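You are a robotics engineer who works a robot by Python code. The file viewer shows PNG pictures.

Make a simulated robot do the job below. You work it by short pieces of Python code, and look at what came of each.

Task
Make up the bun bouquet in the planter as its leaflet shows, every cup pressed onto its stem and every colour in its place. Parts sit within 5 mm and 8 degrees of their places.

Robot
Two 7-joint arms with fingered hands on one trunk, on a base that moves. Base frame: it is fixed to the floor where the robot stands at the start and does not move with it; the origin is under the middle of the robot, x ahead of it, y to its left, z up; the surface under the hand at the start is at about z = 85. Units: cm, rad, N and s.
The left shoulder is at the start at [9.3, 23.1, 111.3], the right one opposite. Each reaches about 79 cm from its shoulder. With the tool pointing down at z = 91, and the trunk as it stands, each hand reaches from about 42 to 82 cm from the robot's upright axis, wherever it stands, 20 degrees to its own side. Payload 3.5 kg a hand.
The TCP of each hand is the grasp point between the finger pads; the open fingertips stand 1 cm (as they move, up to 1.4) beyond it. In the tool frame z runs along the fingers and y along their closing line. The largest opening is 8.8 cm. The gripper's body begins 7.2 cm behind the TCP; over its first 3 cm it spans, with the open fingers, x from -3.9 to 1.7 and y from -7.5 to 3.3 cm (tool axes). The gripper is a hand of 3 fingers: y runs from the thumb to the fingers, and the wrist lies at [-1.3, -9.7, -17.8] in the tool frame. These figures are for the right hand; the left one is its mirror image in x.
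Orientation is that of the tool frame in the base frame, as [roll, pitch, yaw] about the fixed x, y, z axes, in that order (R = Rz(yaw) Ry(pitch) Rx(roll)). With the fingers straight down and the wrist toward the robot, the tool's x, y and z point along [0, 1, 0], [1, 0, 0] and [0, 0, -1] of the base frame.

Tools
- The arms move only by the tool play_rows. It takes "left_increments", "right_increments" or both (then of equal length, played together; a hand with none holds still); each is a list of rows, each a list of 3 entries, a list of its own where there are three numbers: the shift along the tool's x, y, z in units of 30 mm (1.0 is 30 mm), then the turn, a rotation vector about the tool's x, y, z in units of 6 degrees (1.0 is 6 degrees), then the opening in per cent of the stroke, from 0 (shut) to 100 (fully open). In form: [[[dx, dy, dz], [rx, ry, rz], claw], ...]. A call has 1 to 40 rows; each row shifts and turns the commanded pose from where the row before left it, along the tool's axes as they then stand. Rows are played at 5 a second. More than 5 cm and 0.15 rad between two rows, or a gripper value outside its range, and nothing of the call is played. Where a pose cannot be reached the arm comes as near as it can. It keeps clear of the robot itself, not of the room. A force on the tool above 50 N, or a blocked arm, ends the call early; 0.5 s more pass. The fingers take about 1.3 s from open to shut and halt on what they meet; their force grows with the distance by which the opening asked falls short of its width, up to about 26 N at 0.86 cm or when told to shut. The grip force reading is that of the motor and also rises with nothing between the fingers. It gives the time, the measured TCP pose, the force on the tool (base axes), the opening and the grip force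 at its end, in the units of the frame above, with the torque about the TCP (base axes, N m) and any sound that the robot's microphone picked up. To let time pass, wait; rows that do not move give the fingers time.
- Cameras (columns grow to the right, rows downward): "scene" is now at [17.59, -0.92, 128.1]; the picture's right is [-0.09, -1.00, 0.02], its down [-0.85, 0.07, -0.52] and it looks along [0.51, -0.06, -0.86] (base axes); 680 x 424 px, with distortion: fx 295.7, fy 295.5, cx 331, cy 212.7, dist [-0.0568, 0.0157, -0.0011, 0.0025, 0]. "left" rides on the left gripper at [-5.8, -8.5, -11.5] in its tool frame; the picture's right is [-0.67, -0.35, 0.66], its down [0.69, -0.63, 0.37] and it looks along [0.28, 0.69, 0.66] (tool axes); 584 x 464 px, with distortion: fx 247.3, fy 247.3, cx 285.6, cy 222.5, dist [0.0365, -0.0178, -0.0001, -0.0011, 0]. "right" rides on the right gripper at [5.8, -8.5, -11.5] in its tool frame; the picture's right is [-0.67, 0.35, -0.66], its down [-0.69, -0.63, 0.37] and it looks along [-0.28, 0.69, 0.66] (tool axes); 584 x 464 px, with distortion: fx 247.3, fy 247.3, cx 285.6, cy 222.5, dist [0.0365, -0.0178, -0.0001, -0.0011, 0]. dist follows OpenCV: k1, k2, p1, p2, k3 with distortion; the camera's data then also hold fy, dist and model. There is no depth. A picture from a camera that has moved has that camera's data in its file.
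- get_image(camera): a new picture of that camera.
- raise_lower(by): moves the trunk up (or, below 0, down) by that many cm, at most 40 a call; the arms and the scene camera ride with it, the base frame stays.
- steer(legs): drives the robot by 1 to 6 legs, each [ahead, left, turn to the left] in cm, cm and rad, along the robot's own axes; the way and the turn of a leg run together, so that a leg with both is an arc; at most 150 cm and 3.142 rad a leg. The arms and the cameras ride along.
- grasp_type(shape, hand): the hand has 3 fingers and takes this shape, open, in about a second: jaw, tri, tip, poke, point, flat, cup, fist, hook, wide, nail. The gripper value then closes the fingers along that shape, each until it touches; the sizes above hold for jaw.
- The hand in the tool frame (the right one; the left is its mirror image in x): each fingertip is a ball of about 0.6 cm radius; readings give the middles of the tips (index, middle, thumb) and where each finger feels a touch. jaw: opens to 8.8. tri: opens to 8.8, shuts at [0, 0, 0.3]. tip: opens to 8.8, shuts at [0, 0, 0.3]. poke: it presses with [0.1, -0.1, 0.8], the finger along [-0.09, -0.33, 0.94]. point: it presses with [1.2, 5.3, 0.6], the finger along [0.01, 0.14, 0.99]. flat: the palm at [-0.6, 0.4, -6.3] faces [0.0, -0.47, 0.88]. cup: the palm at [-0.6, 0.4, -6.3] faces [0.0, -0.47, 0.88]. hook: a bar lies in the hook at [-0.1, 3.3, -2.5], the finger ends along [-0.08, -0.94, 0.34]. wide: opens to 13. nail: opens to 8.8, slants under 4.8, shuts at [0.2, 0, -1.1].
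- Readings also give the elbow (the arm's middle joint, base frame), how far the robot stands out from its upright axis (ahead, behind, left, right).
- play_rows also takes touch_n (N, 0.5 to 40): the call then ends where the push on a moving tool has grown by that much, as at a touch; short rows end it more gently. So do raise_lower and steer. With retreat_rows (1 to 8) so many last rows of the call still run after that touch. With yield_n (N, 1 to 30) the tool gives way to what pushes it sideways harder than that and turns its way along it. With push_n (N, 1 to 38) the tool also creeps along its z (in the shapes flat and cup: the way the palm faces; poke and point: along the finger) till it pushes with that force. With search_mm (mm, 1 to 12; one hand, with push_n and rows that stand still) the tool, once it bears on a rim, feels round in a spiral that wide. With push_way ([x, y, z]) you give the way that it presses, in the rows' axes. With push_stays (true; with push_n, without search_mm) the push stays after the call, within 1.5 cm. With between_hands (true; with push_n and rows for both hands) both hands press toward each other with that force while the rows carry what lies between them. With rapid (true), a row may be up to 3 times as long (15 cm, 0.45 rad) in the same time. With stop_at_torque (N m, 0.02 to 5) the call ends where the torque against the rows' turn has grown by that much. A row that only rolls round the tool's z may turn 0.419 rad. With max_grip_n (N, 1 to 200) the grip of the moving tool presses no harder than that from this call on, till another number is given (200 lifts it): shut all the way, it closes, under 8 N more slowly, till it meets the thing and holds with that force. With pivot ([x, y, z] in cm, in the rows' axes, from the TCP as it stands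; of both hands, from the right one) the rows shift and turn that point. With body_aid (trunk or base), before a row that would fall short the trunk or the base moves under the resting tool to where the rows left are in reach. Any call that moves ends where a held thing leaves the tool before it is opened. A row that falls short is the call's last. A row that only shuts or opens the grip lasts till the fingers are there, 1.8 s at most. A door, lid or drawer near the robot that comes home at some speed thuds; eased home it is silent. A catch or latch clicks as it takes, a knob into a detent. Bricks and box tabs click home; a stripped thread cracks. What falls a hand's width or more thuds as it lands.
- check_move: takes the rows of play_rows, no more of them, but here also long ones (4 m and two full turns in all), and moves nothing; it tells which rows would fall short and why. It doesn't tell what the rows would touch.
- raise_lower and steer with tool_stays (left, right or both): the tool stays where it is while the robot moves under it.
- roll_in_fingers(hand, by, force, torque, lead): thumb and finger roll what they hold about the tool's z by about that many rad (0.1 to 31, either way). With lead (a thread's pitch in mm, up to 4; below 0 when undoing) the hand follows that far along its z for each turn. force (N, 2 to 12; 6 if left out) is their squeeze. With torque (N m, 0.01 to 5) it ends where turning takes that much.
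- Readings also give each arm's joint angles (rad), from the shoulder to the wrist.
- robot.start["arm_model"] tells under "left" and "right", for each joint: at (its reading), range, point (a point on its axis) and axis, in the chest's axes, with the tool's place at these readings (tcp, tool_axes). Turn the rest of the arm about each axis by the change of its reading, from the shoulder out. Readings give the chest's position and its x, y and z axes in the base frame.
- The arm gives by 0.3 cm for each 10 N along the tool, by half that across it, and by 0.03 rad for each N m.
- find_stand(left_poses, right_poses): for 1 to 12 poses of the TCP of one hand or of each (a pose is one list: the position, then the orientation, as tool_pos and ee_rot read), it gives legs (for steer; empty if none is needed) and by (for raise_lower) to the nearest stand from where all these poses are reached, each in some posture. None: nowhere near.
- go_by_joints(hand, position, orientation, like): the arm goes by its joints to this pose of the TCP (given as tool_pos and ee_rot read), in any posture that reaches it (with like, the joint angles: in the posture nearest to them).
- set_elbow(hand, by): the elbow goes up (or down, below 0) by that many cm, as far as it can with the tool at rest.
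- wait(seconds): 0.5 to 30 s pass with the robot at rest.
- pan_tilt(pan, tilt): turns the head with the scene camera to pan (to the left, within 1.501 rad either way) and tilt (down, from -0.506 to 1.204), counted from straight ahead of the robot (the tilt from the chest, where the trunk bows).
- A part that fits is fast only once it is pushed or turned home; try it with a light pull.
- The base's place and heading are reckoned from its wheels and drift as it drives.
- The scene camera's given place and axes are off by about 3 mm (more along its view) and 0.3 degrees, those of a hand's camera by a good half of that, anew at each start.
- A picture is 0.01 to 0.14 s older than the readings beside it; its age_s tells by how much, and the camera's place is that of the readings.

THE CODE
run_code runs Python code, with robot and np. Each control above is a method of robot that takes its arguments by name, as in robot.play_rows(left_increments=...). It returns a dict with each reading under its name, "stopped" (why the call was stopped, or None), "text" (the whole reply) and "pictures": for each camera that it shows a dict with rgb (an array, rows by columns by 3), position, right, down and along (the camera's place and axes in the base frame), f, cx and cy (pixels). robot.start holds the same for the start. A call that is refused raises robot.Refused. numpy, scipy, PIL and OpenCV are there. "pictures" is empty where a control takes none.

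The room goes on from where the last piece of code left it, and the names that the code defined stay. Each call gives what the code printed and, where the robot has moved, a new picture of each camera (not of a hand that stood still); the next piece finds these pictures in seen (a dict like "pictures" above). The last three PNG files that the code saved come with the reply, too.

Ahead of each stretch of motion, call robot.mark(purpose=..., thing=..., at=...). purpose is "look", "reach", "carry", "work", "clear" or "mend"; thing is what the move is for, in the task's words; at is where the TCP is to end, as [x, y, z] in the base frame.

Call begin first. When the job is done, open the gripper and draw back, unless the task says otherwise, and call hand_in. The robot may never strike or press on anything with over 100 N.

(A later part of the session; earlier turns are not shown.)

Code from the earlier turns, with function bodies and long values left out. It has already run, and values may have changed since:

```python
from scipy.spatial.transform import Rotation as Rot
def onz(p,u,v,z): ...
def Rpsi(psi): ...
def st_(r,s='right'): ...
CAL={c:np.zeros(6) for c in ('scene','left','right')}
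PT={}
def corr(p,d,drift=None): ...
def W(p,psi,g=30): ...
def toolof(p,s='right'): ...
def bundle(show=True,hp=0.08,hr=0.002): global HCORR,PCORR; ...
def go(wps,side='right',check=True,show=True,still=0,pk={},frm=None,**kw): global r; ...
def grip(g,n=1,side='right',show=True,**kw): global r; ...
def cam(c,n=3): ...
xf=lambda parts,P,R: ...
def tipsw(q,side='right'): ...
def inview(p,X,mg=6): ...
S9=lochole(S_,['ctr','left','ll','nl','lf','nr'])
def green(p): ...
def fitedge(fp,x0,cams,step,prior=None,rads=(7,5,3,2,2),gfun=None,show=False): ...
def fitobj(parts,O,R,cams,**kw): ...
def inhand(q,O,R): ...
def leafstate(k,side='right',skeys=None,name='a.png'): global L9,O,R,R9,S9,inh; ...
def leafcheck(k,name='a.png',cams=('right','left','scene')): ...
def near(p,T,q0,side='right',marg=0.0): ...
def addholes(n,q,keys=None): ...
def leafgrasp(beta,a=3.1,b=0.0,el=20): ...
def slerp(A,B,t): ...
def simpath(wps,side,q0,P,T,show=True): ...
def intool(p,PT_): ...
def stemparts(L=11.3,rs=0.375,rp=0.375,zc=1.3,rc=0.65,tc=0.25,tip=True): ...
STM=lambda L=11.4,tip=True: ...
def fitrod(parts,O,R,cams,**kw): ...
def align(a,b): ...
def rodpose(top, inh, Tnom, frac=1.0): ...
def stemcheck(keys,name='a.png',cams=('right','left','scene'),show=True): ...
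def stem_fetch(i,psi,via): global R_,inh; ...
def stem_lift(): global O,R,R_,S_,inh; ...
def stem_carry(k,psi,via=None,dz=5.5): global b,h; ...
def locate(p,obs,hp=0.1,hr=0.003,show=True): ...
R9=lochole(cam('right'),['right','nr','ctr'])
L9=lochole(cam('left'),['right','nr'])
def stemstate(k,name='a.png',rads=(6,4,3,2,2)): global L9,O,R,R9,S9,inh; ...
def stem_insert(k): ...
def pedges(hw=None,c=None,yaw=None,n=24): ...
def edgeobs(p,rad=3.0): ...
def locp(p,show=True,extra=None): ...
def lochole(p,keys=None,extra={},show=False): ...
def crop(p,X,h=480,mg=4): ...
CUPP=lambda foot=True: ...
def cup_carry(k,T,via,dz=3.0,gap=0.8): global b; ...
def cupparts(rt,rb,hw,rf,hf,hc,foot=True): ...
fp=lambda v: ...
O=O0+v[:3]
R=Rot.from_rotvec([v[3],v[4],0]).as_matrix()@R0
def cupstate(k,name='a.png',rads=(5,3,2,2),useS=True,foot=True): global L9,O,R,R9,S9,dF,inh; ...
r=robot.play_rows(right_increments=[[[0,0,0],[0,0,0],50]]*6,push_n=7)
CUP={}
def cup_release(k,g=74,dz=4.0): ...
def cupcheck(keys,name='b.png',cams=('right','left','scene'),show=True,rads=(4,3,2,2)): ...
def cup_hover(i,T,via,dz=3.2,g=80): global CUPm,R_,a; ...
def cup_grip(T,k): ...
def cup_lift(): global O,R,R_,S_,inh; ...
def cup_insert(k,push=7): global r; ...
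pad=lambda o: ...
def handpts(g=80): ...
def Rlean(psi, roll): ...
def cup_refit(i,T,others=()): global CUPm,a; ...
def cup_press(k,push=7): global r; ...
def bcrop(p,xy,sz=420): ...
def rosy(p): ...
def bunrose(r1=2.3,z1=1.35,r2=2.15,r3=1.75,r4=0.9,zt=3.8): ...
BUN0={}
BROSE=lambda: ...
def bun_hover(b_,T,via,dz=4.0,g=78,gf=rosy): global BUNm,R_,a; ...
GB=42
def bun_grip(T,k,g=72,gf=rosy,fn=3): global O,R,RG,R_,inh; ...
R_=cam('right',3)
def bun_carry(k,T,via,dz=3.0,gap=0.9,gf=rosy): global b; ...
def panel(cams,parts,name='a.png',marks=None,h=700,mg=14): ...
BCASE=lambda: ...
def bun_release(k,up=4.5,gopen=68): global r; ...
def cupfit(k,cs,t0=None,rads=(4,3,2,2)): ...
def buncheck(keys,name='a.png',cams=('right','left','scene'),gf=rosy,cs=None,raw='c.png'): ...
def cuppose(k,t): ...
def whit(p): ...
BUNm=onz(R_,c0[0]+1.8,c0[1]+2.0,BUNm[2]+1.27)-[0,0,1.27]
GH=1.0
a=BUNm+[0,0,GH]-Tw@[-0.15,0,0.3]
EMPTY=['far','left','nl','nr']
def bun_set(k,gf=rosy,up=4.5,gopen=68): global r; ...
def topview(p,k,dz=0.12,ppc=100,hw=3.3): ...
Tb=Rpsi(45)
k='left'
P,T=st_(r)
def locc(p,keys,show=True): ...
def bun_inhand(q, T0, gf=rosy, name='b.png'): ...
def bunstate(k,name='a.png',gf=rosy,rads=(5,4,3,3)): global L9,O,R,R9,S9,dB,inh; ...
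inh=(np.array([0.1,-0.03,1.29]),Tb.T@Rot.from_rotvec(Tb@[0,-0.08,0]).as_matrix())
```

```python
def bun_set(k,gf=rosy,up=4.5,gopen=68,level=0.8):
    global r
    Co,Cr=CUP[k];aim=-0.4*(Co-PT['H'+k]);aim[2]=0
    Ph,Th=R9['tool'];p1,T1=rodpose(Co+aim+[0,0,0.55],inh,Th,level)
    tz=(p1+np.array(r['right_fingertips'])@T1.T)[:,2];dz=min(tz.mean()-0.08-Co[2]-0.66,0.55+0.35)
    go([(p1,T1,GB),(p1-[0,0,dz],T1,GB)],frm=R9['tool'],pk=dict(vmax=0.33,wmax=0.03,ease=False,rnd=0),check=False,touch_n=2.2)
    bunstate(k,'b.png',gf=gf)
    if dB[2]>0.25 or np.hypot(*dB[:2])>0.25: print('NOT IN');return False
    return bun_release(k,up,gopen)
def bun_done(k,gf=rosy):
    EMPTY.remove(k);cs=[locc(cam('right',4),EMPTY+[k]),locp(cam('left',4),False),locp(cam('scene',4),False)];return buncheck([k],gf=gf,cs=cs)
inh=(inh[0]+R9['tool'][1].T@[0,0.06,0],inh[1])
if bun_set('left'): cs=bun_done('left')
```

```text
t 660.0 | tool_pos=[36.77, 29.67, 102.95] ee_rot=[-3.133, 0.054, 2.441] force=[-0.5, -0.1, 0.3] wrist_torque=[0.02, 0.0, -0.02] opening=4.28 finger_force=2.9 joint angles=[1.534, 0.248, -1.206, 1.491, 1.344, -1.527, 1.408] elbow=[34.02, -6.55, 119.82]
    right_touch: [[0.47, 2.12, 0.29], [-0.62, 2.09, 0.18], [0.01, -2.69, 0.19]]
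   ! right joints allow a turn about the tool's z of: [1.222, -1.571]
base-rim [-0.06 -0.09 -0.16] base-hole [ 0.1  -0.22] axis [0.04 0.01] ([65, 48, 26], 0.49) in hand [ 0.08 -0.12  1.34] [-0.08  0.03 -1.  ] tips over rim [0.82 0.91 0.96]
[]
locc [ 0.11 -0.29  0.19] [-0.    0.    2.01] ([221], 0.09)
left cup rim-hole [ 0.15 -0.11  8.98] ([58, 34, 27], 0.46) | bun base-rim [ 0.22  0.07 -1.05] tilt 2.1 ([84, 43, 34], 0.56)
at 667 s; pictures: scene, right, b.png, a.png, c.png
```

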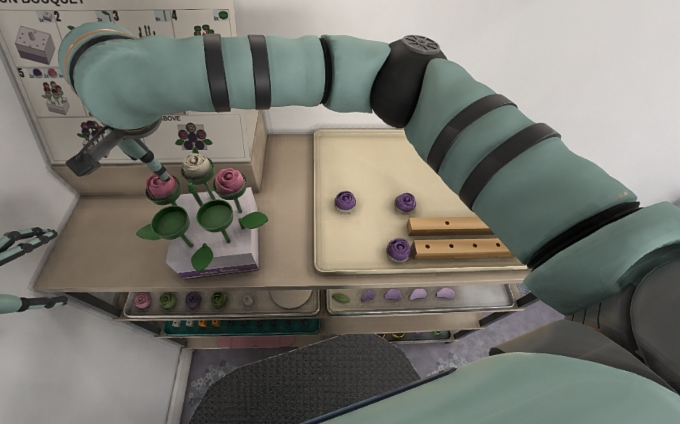

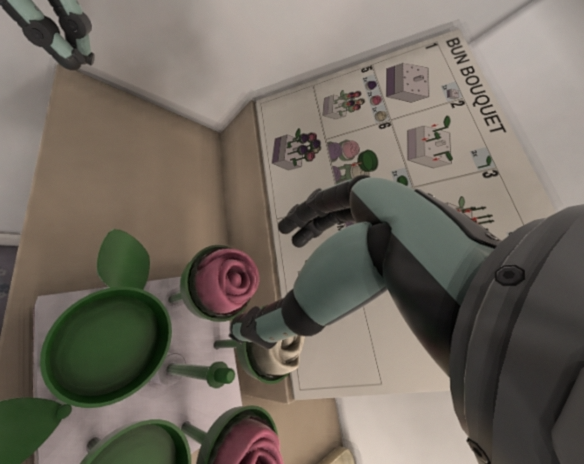

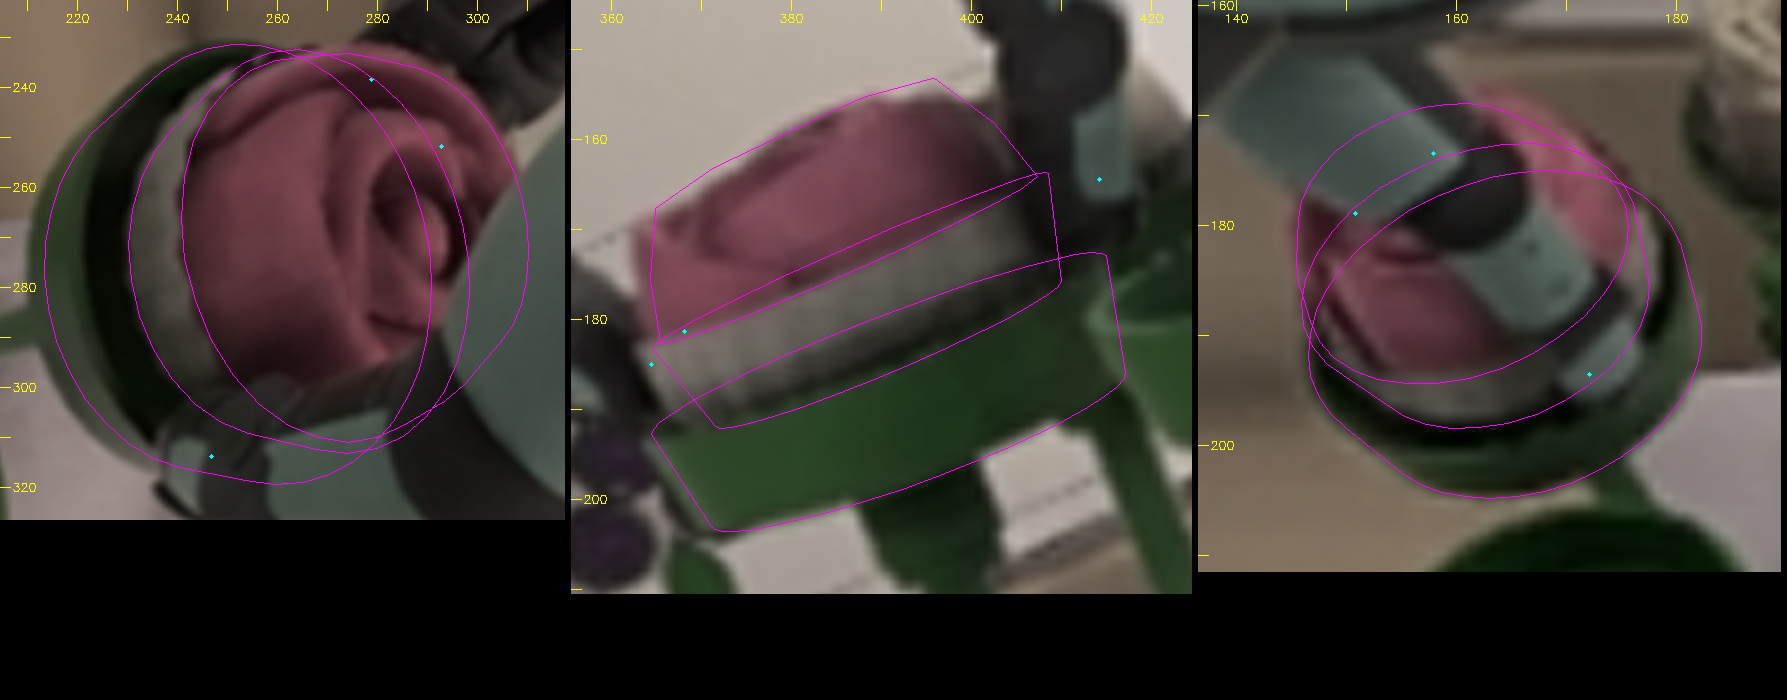

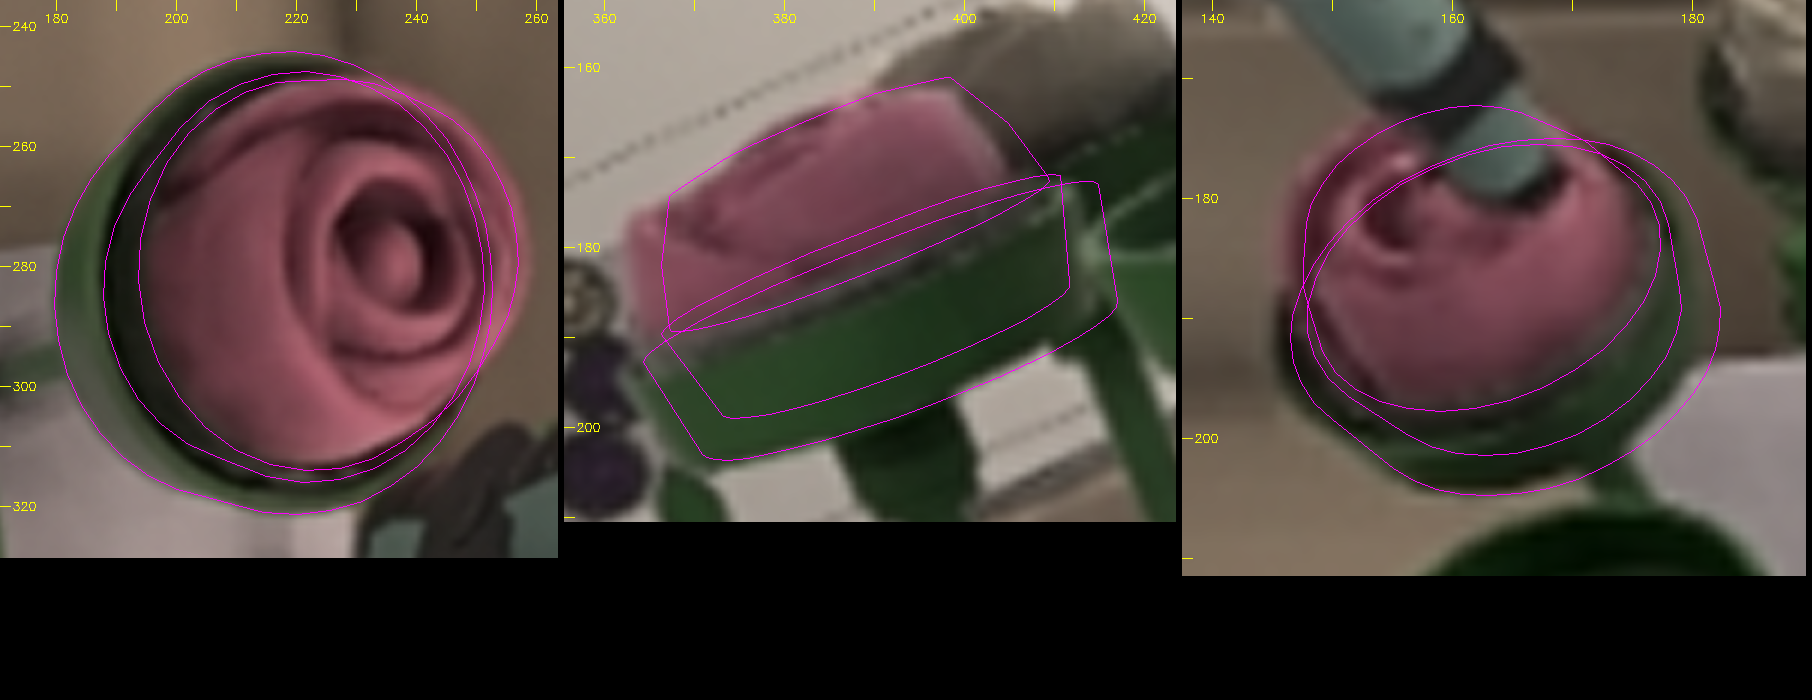

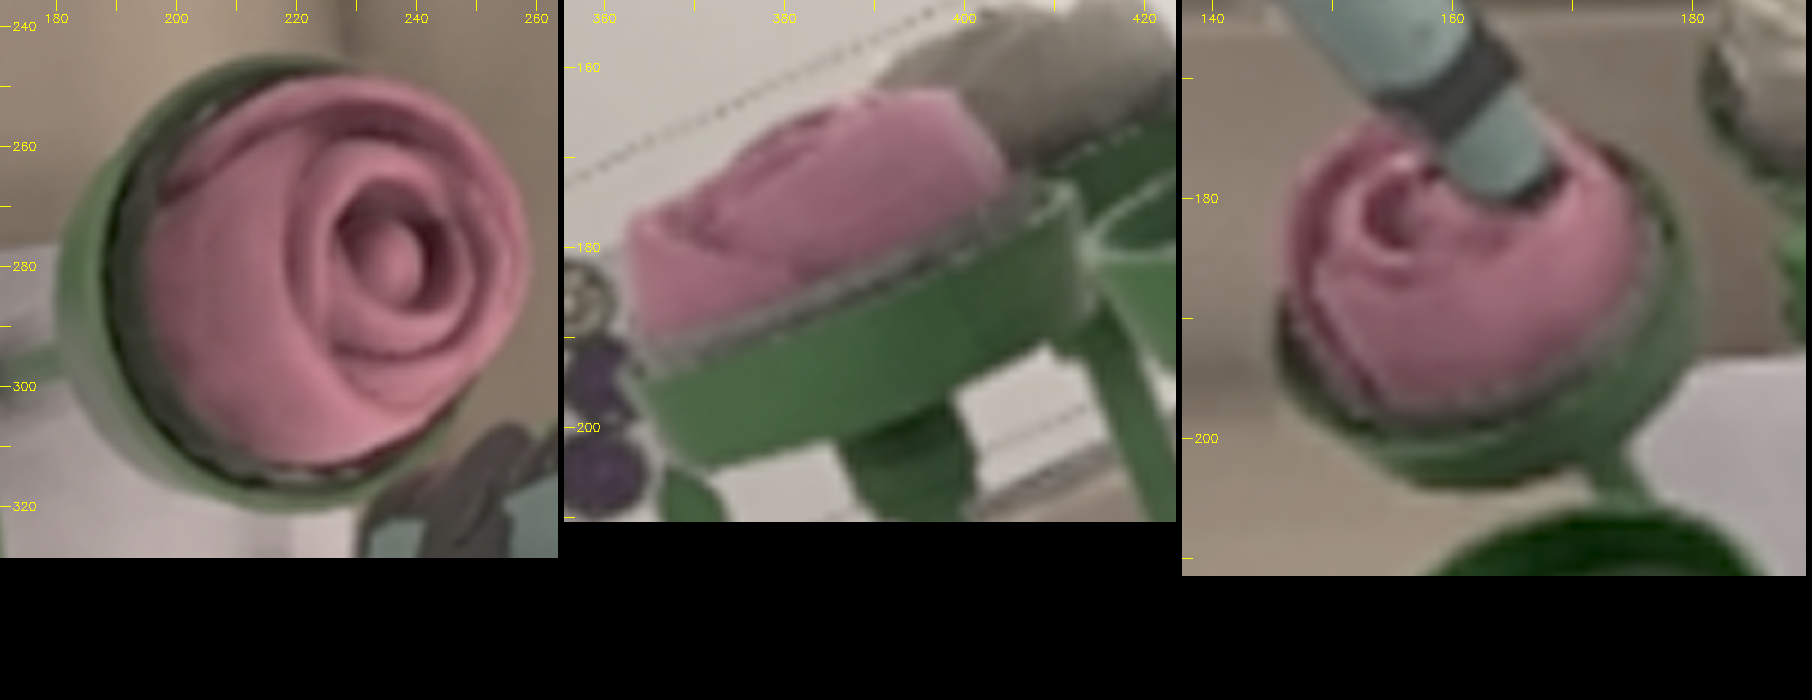

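```python
s=PCORR['s0'];print('tray left rim',onz(s,276.5,200,86.8),'front rim',onz(s,400,306,86.8),onz(s,400,301,85.5))
Tb=Rpsi(65)
bun_hover('v1',Tb,[W((39,13,108),58,74)],g=76)
cs=[locp(cam('left',4),False),locp(cam('scene',4),False)]
for k_ in ('right','far','left','nl','nr'):
    t,c=cupfit(k_,cs,rads=(5,4,3,2,2));print(k_,CUP[k_][0]-PT['H'+k_],c)
panel(cs,sum([xf(CUPP(),*CUP[k_]) for k_ in ('right','far','left','nl','nr')],[]),'a.png')
```

```text
tray left rim [45.49  4.44 86.8 ] front rim [ 26.46 -12.45  86.8 ] [ 27.44 -12.96  85.5 ]
t 671.0 | tool_pos=[43.9, -2.14, 90.58] ee_rot=[3.138, 0.002, 2.701] force=[0.4, -0.1, -0.2] wrist_torque=[0.01, 0.0, -0.02] opening=6.63 finger_force=0.0 joint angles=[0.784, 1.089, -0.935, 1.927, 1.403, -0.967, 0.347] elbow=[27.83, -36.65, 112.22]
   ! right joints allow a turn about the tool's z of: [1.745, -4.363]
bun seen off by [ 0.08 -0.16] ([85], 0.71)
right [-0.17 -0.25  8.98] ([54, 30], 0.17)
far [-0.04  0.19  8.98] ([51, 36], 0.2)
left [0.2  0.19 8.98] ([65, 25], 0.17)
nl [-0.27  0.07  8.98] ([96, 57], 0.19)
nr [ 0.15 -0.16  8.98] ([102, 63], 0.27)
at 673 s; pictures: scene, right, c.png, a.png
```

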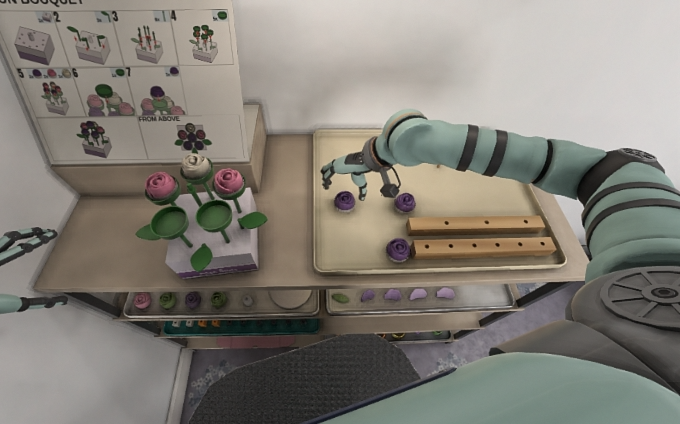

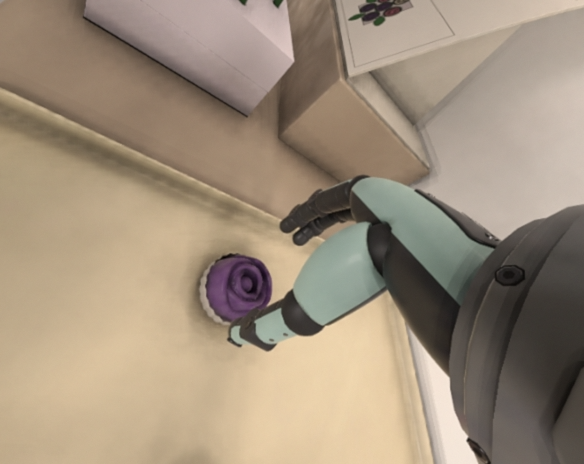

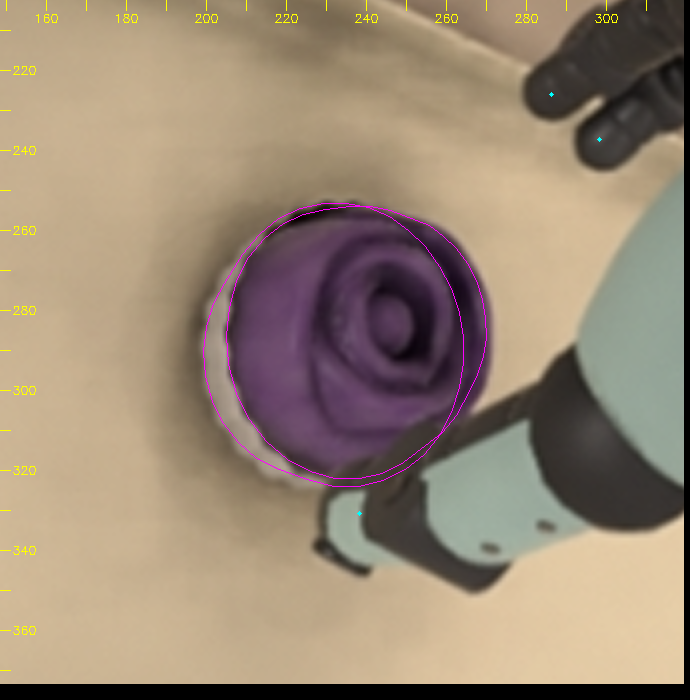

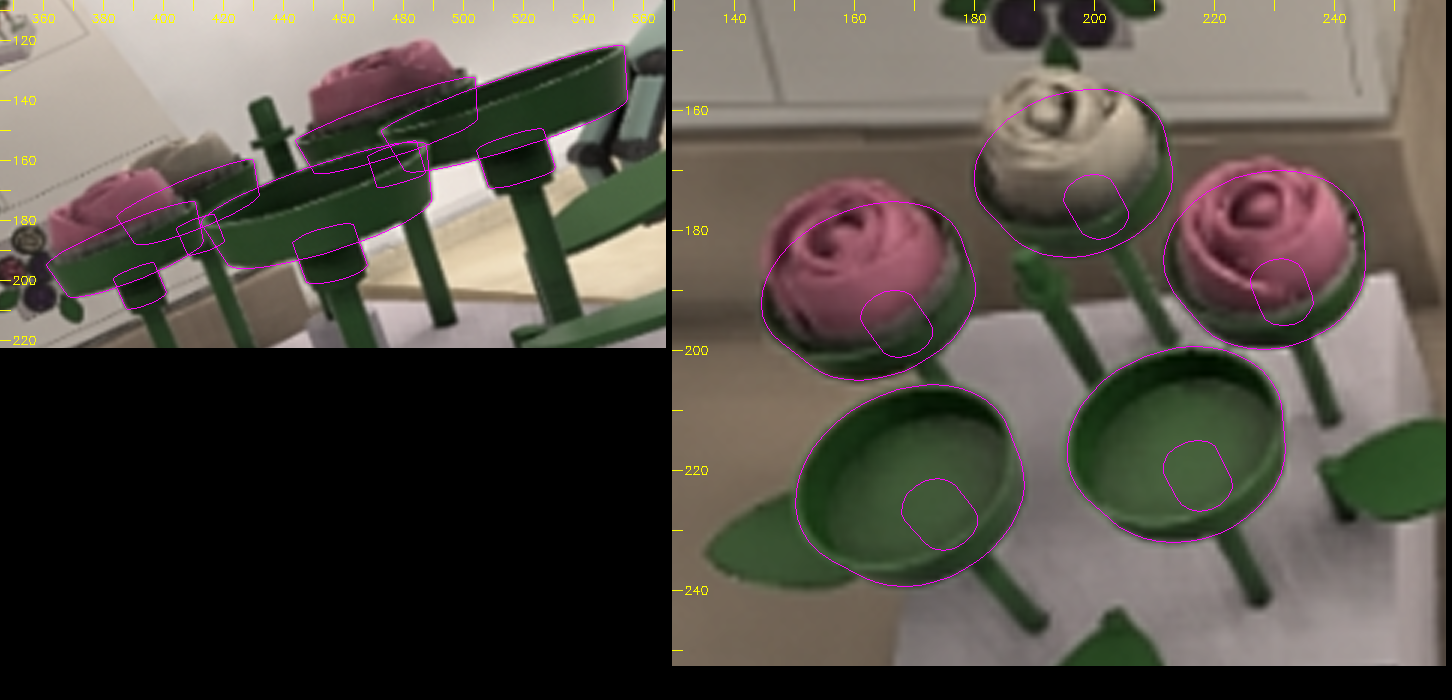

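```python
def bun_grip(T,k,g=72,gf=rosy,fn=3.5):
    global R_,inh,O,R,RG
    go([(a,T,g)],frm=R_['tool'],pk=dict(vmax=1.6),check=False,show=False,touch_n=4)
    assert not r['stopped'],r['text']
    grip(GB,2,max_grip_n=fn)
    robot.mark(purpose='carry',thing='bun',at=(CUP[k][0]+[0,0,1.0]).tolist())
    P,T_=st_(r);go([(P+[0,0,3.0],T_,GB)],pk=dict(vmax=1.2),still=1,check=False,show=False)
    R_=cam('right',2);Ph,Th=R_['tool'];inh=bun_inhand(R_,T,gf);O,R=Ph+Th@inh[0],Th@inh[1]
    panel([R_],xf(BROSE()+BCASE(),O,R),'b.png',marks=[(tipsw(R_),(0,255,255))],mg=25)
    assert not r['stopped'] and r['right_opening']>4.0 and np.linalg.norm(inh[0]-[-0.15,0,1.3])<0.45
k='nr';bun_grip(Tb,k)
P,T=st_(r)
bun_carry('nr',Rpsi(80),[(P+[-2,1,7],T,GB),W((35,9,107),76,GB)],dz=2.8)
```

```text
t 678.5 | tool_pos=[43.49, -2.6, 86.83] ee_rot=[3.14, 0.001, 2.709] force=[-0.2, -0.4, 0.3] wrist_torque=[0.0, 0.0, -0.01] opening=4.42 finger_force=3.7 joint angles=[0.719, 1.047, -0.956, 1.869, 1.337, -0.897, 0.278] elbow=[27.12, -36.62, 110.13]
    right_touch: [[0.45, 2.19, 0.35], [-0.68, 2.27, 0.34], [0.06, -2.5, 0.32]]
   ! right joints allow a turn about the tool's z of: [2.269, -4.189]
   tips [[0.45, 2.64, 0.3], [-0.98, 2.72, 0.24], [0.06, -3.02, 0.29]]
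in hand [-0.15 -0.06  1.29] ([56], 0.31)
t 684.9 | tool_pos=[30.82, 20.32, 104.14] ee_rot=[3.139, -0.004, 2.966] force=[0.2, 0.0, -0.5] wrist_torque=[-0.01, 0.04, 0.0] opening=4.24 finger_force=3.5 joint angles=[1.367, 0.576, -1.093, 1.967, 1.529, -1.375, 0.918] elbow=[36.15, -17.52, 117.66]
    right_touch: [[0.41, 2.22, 0.29], [-0.87, 2.36, 0.24], [-0.02, -2.52, 0.19]]
   ! right joints allow a turn about the tool's z of: [1.745, -1.92]
base-rim [-0.27  0.15  0.83] base-hole [-0.12 -0.01] axis [ 0.08 -0.  ] ([48, 69, 36], 0.42) in hand [-0.02 -0.05  1.34] [-0.08  0.01 -1.  ] tips over rim [1.83 1.94 2.  ]
at 687 s; pictures: scene, right, b.png, a.png
```

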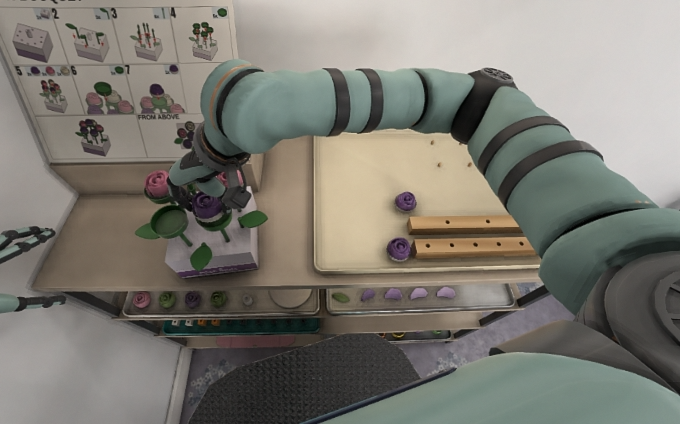

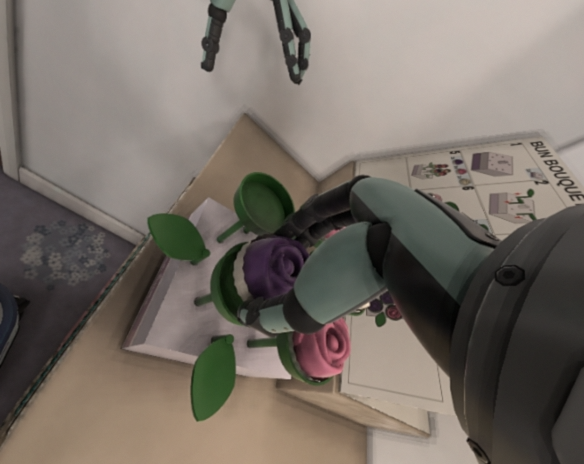

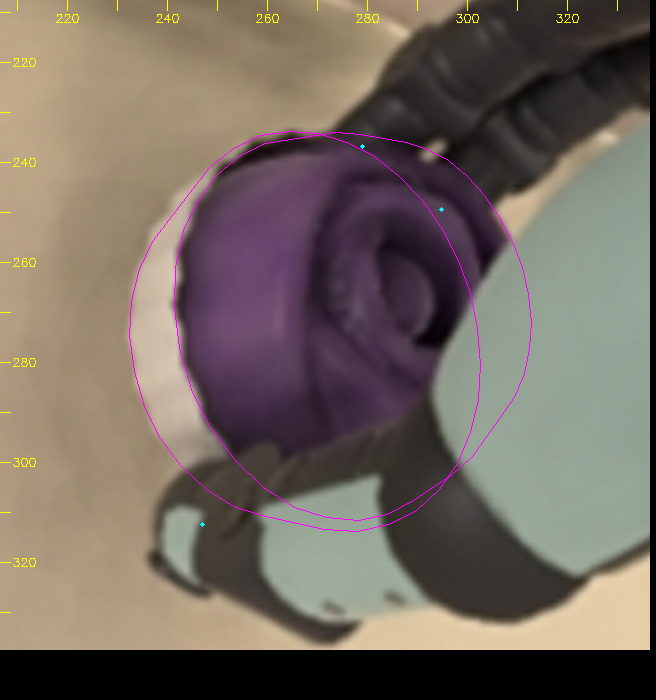

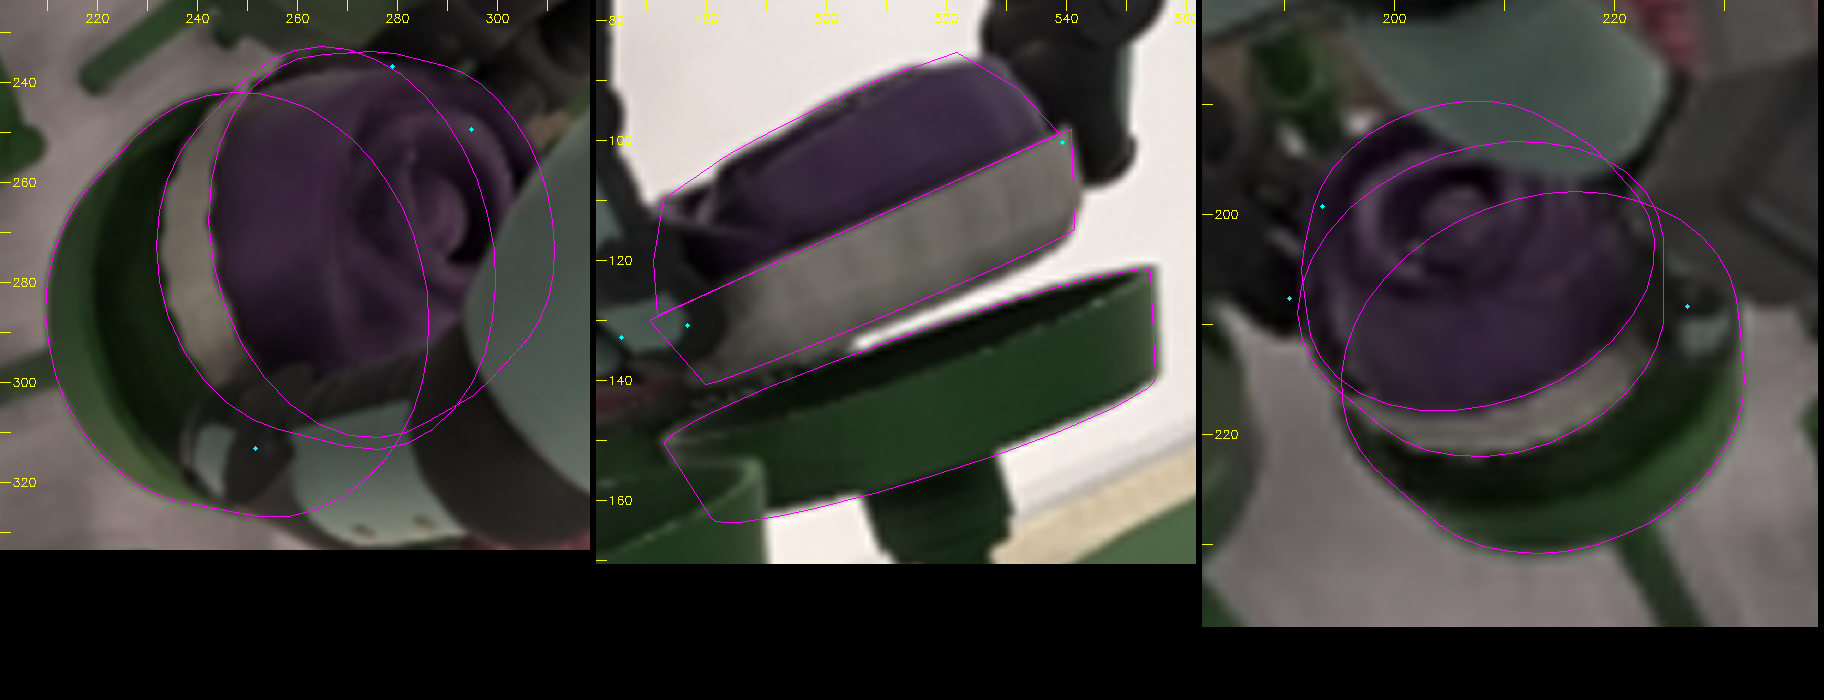

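```python
def bun_done(k,gf=rosy):
    EMPTY.remove(k);cs=[locp(cam('left',4),False),locp(cam('scene',4),False)];cupfit(k,cs,rads=(5,4,3,2,2))
    cs=[locc(cam('right',4),list(CUP))]+cs;return buncheck([k],gf=gf,cs=cs)
if bun_set('nr'): cs=bun_done('nr')
```

```text
t 690.1 | tool_pos=[31.1, 20.23, 103.04] ee_rot=[3.133, 0.066, 2.963] force=[-0.2, 0.1, -1.1] wrist_torque=[0.02, -0.02, -0.02] opening=4.3 finger_force=3.8 joint angles=[1.356, 0.567, -1.124, 1.991, 1.436, -1.391, 0.941] elbow=[35.97, -17.33, 117.28]
    right_touch: [[0.4, 2.15, 0.33], [-0.68, 2.33, 0.37], [0.13, -2.48, 0.28]]
   ! right joints allow a turn about the tool's z of: [1.396, -2.094]
base-rim [ 0.15 -0.05 -0.25] base-hole [ 0.3  -0.21] axis [-0.03  0.  ] ([51, 68, 27], 0.32) in hand [-0.11 -0.09  1.33] [-0.04  0.01 -1.  ] tips over rim [0.71 0.92 0.77]
[]
locc [ 0.06  0.01 -0.15] [-0.02 -0.01 -0.03] ([235], 0.17)
nr cup rim-hole [0.13 0.07 8.98] ([80, 86, 40], 0.28) | bun base-rim [ 0.08 -0.11 -0.9 ] tilt 0.9 ([73, 62, 42], 0.51)
at 697 s; pictures: scene, right, b.png, a.png, c.png
```

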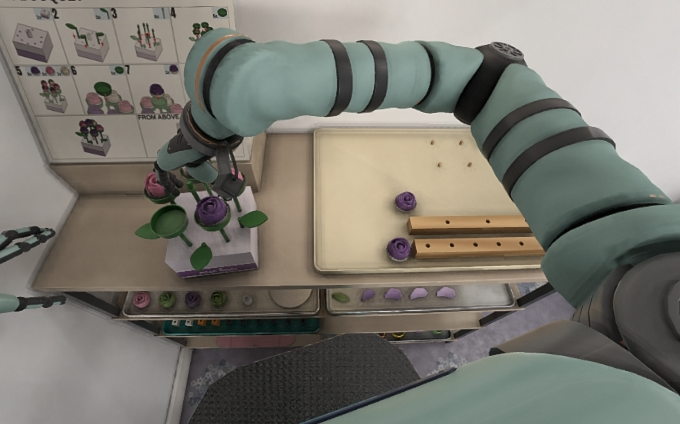

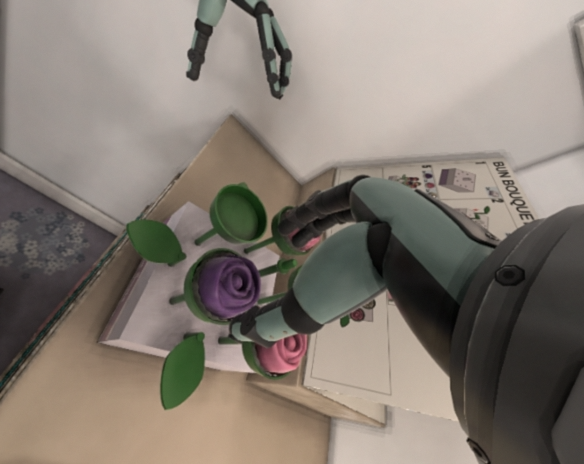

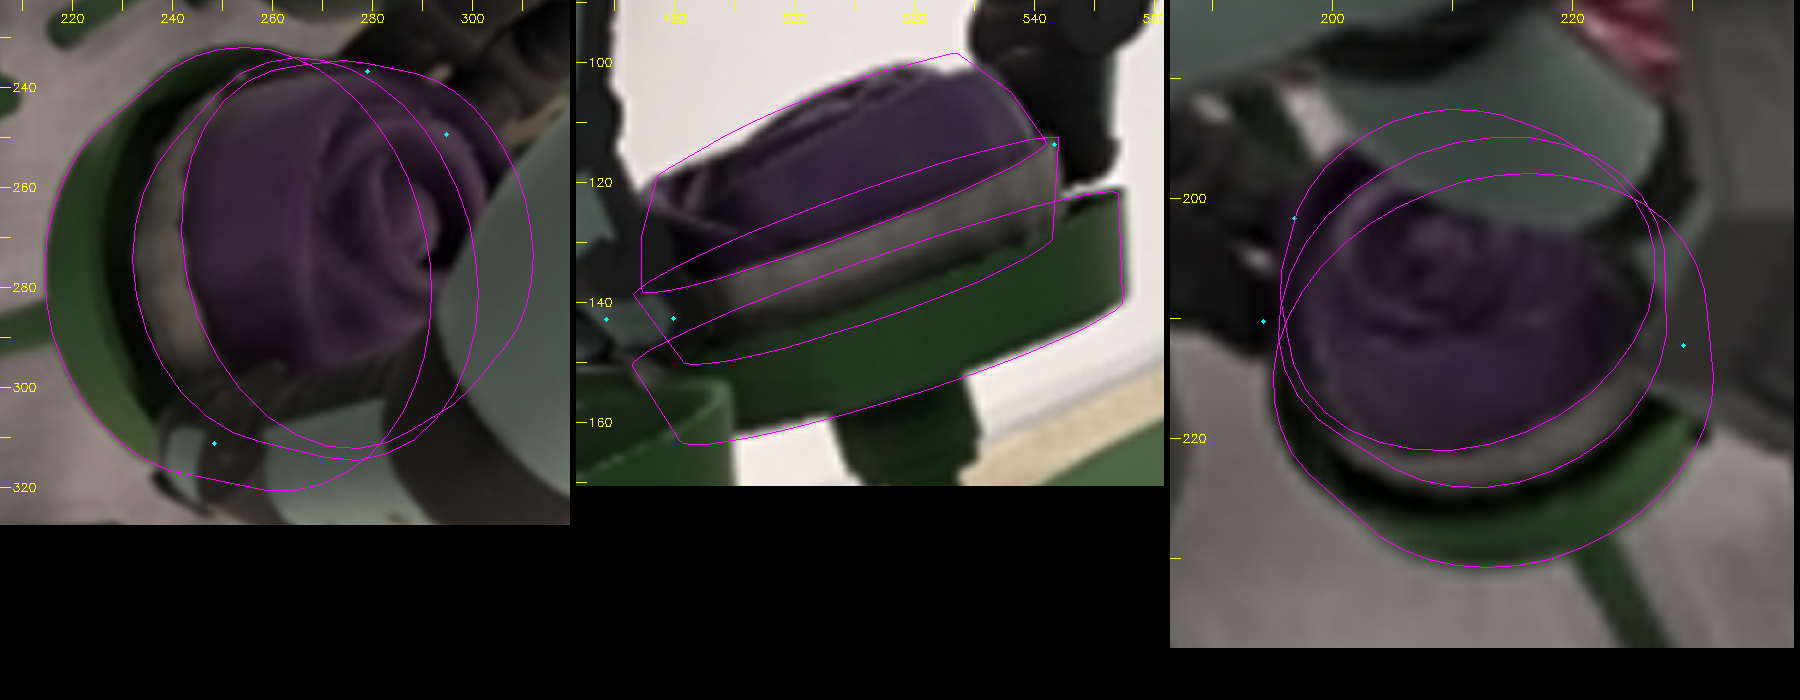

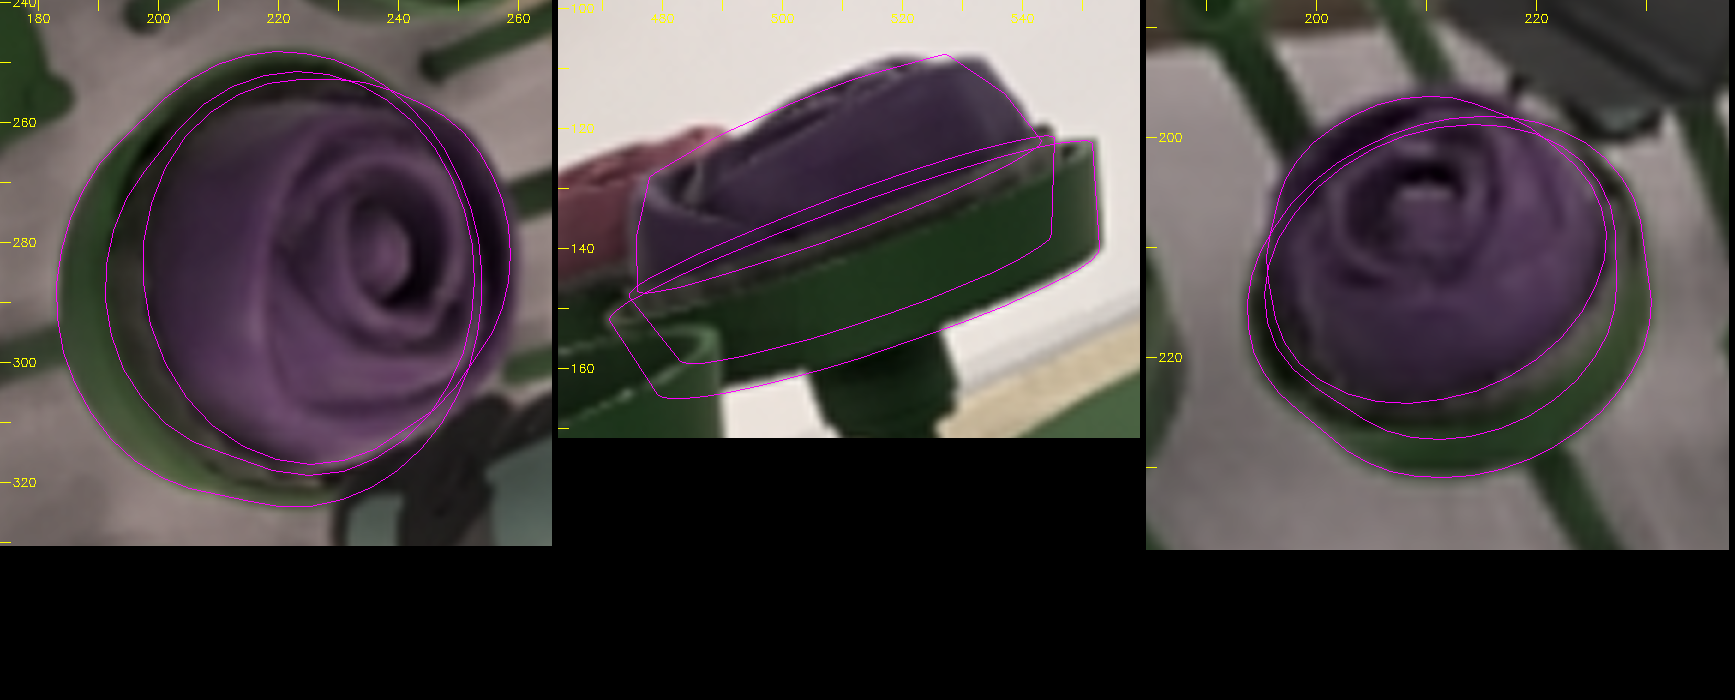

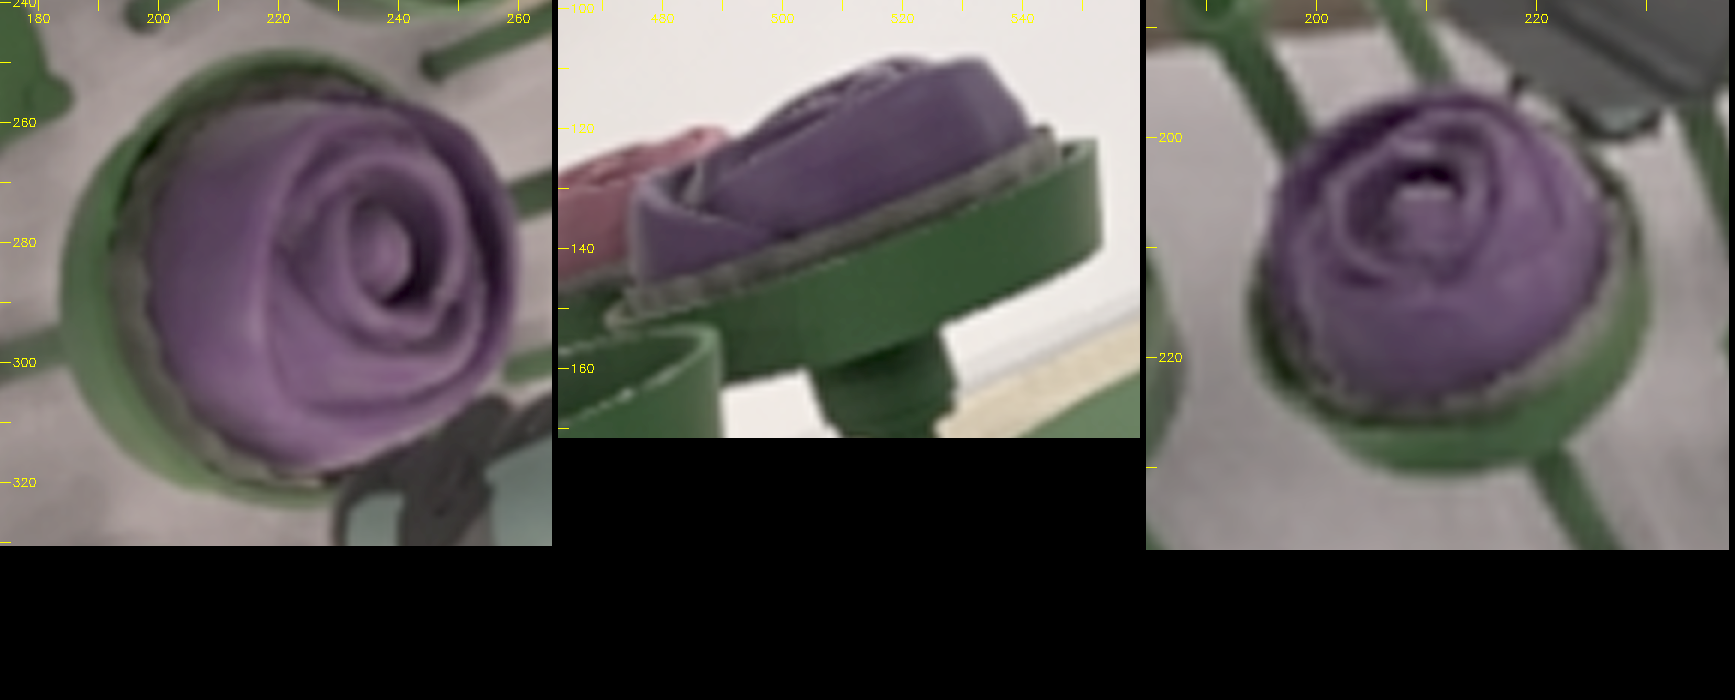

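```python
Tb=Rpsi(62)
bun_hover('v2',Tb,[W((35,8,107),74,74)],g=76)
assert np.linalg.norm(BUNm-BUN0['v2'])<0.6
k='nl';bun_grip(Tb,k)
P,T=st_(r)
bun_carry('nl',Rpsi(64),[(P+[-2,2,7],T,GB),W((33,9,108),64,GB)],dz=3.7)
```

```text
t 700.9 | tool_pos=[43.38, -15.96, 90.53] ee_rot=[3.139, -0.002, 2.662] force=[-0.4, 0.6, 0.7] wrist_torque=[0.01, 0.0, 0.0] opening=6.93 finger_force=0.1 joint angles=[0.518, 1.452, -0.808, 1.958, 1.721, -0.719, -0.127] elbow=[20.71, -44.59, 118.22]
   ! right joints allow a turn about the tool's z of: [1.92, -4.189]
bun seen off by [ 0.03 -0.13] ([80], 0.55)
t 705.3 | tool_pos=[42.98, -16.13, 86.69] ee_rot=[3.137, 0.0, 2.652] force=[0.1, -0.1, 0.5] wrist_torque=[0.04, 0.01, -0.02] opening=4.16 finger_force=3.1 joint angles=[0.469, 1.384, -0.836, 1.908, 1.634, -0.661, -0.15] elbow=[20.92, -44.4, 115.98]
    right_touch: [[0.34, 2.21, 0.32], [-0.92, 2.15, 0.29], [0.09, -2.53, 0.14]]
   ! right joints allow a turn about the tool's z of: [1.92, -4.014]
   tips [[0.51, 2.62, 0.43], [-0.9, 2.65, 0.34], [0.0, -2.96, 0.32]]
in hand [-0.16 -0.12  1.28] ([65], 0.4)
t 713.0 | tool_pos=[29.81, 27.31, 104.38] ee_rot=[-3.136, -0.004, 2.688] force=[-0.2, -0.8, -0.5] wrist_torque=[0.01, 0.0, -0.03] opening=4.23 finger_force=4.0 joint angles=[1.494, 0.339, -1.166, 1.777, 1.41, -1.508, 1.333] elbow=[35.06, -9.4, 118.95]
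    right_touch: [[0.36, 2.1, 0.36], [-0.89, 2.08, 0.32], [-0.03, -2.5, 0.19]]
   ! right joints allow a turn about the tool's z of: [1.396, -2.094]
base-rim [-0.01  0.18  1.06] base-hole [-0.28  0.25] axis [ 0.08 -0.04] ([59, 74, 21], 0.42) in hand [-0.1  -0.09  1.29] [-0.09 -0.01 -1.  ] tips over rim [2.04 2.03 2.05]
at 715 s; pictures: scene, right, c.png, b.png, a.png
```

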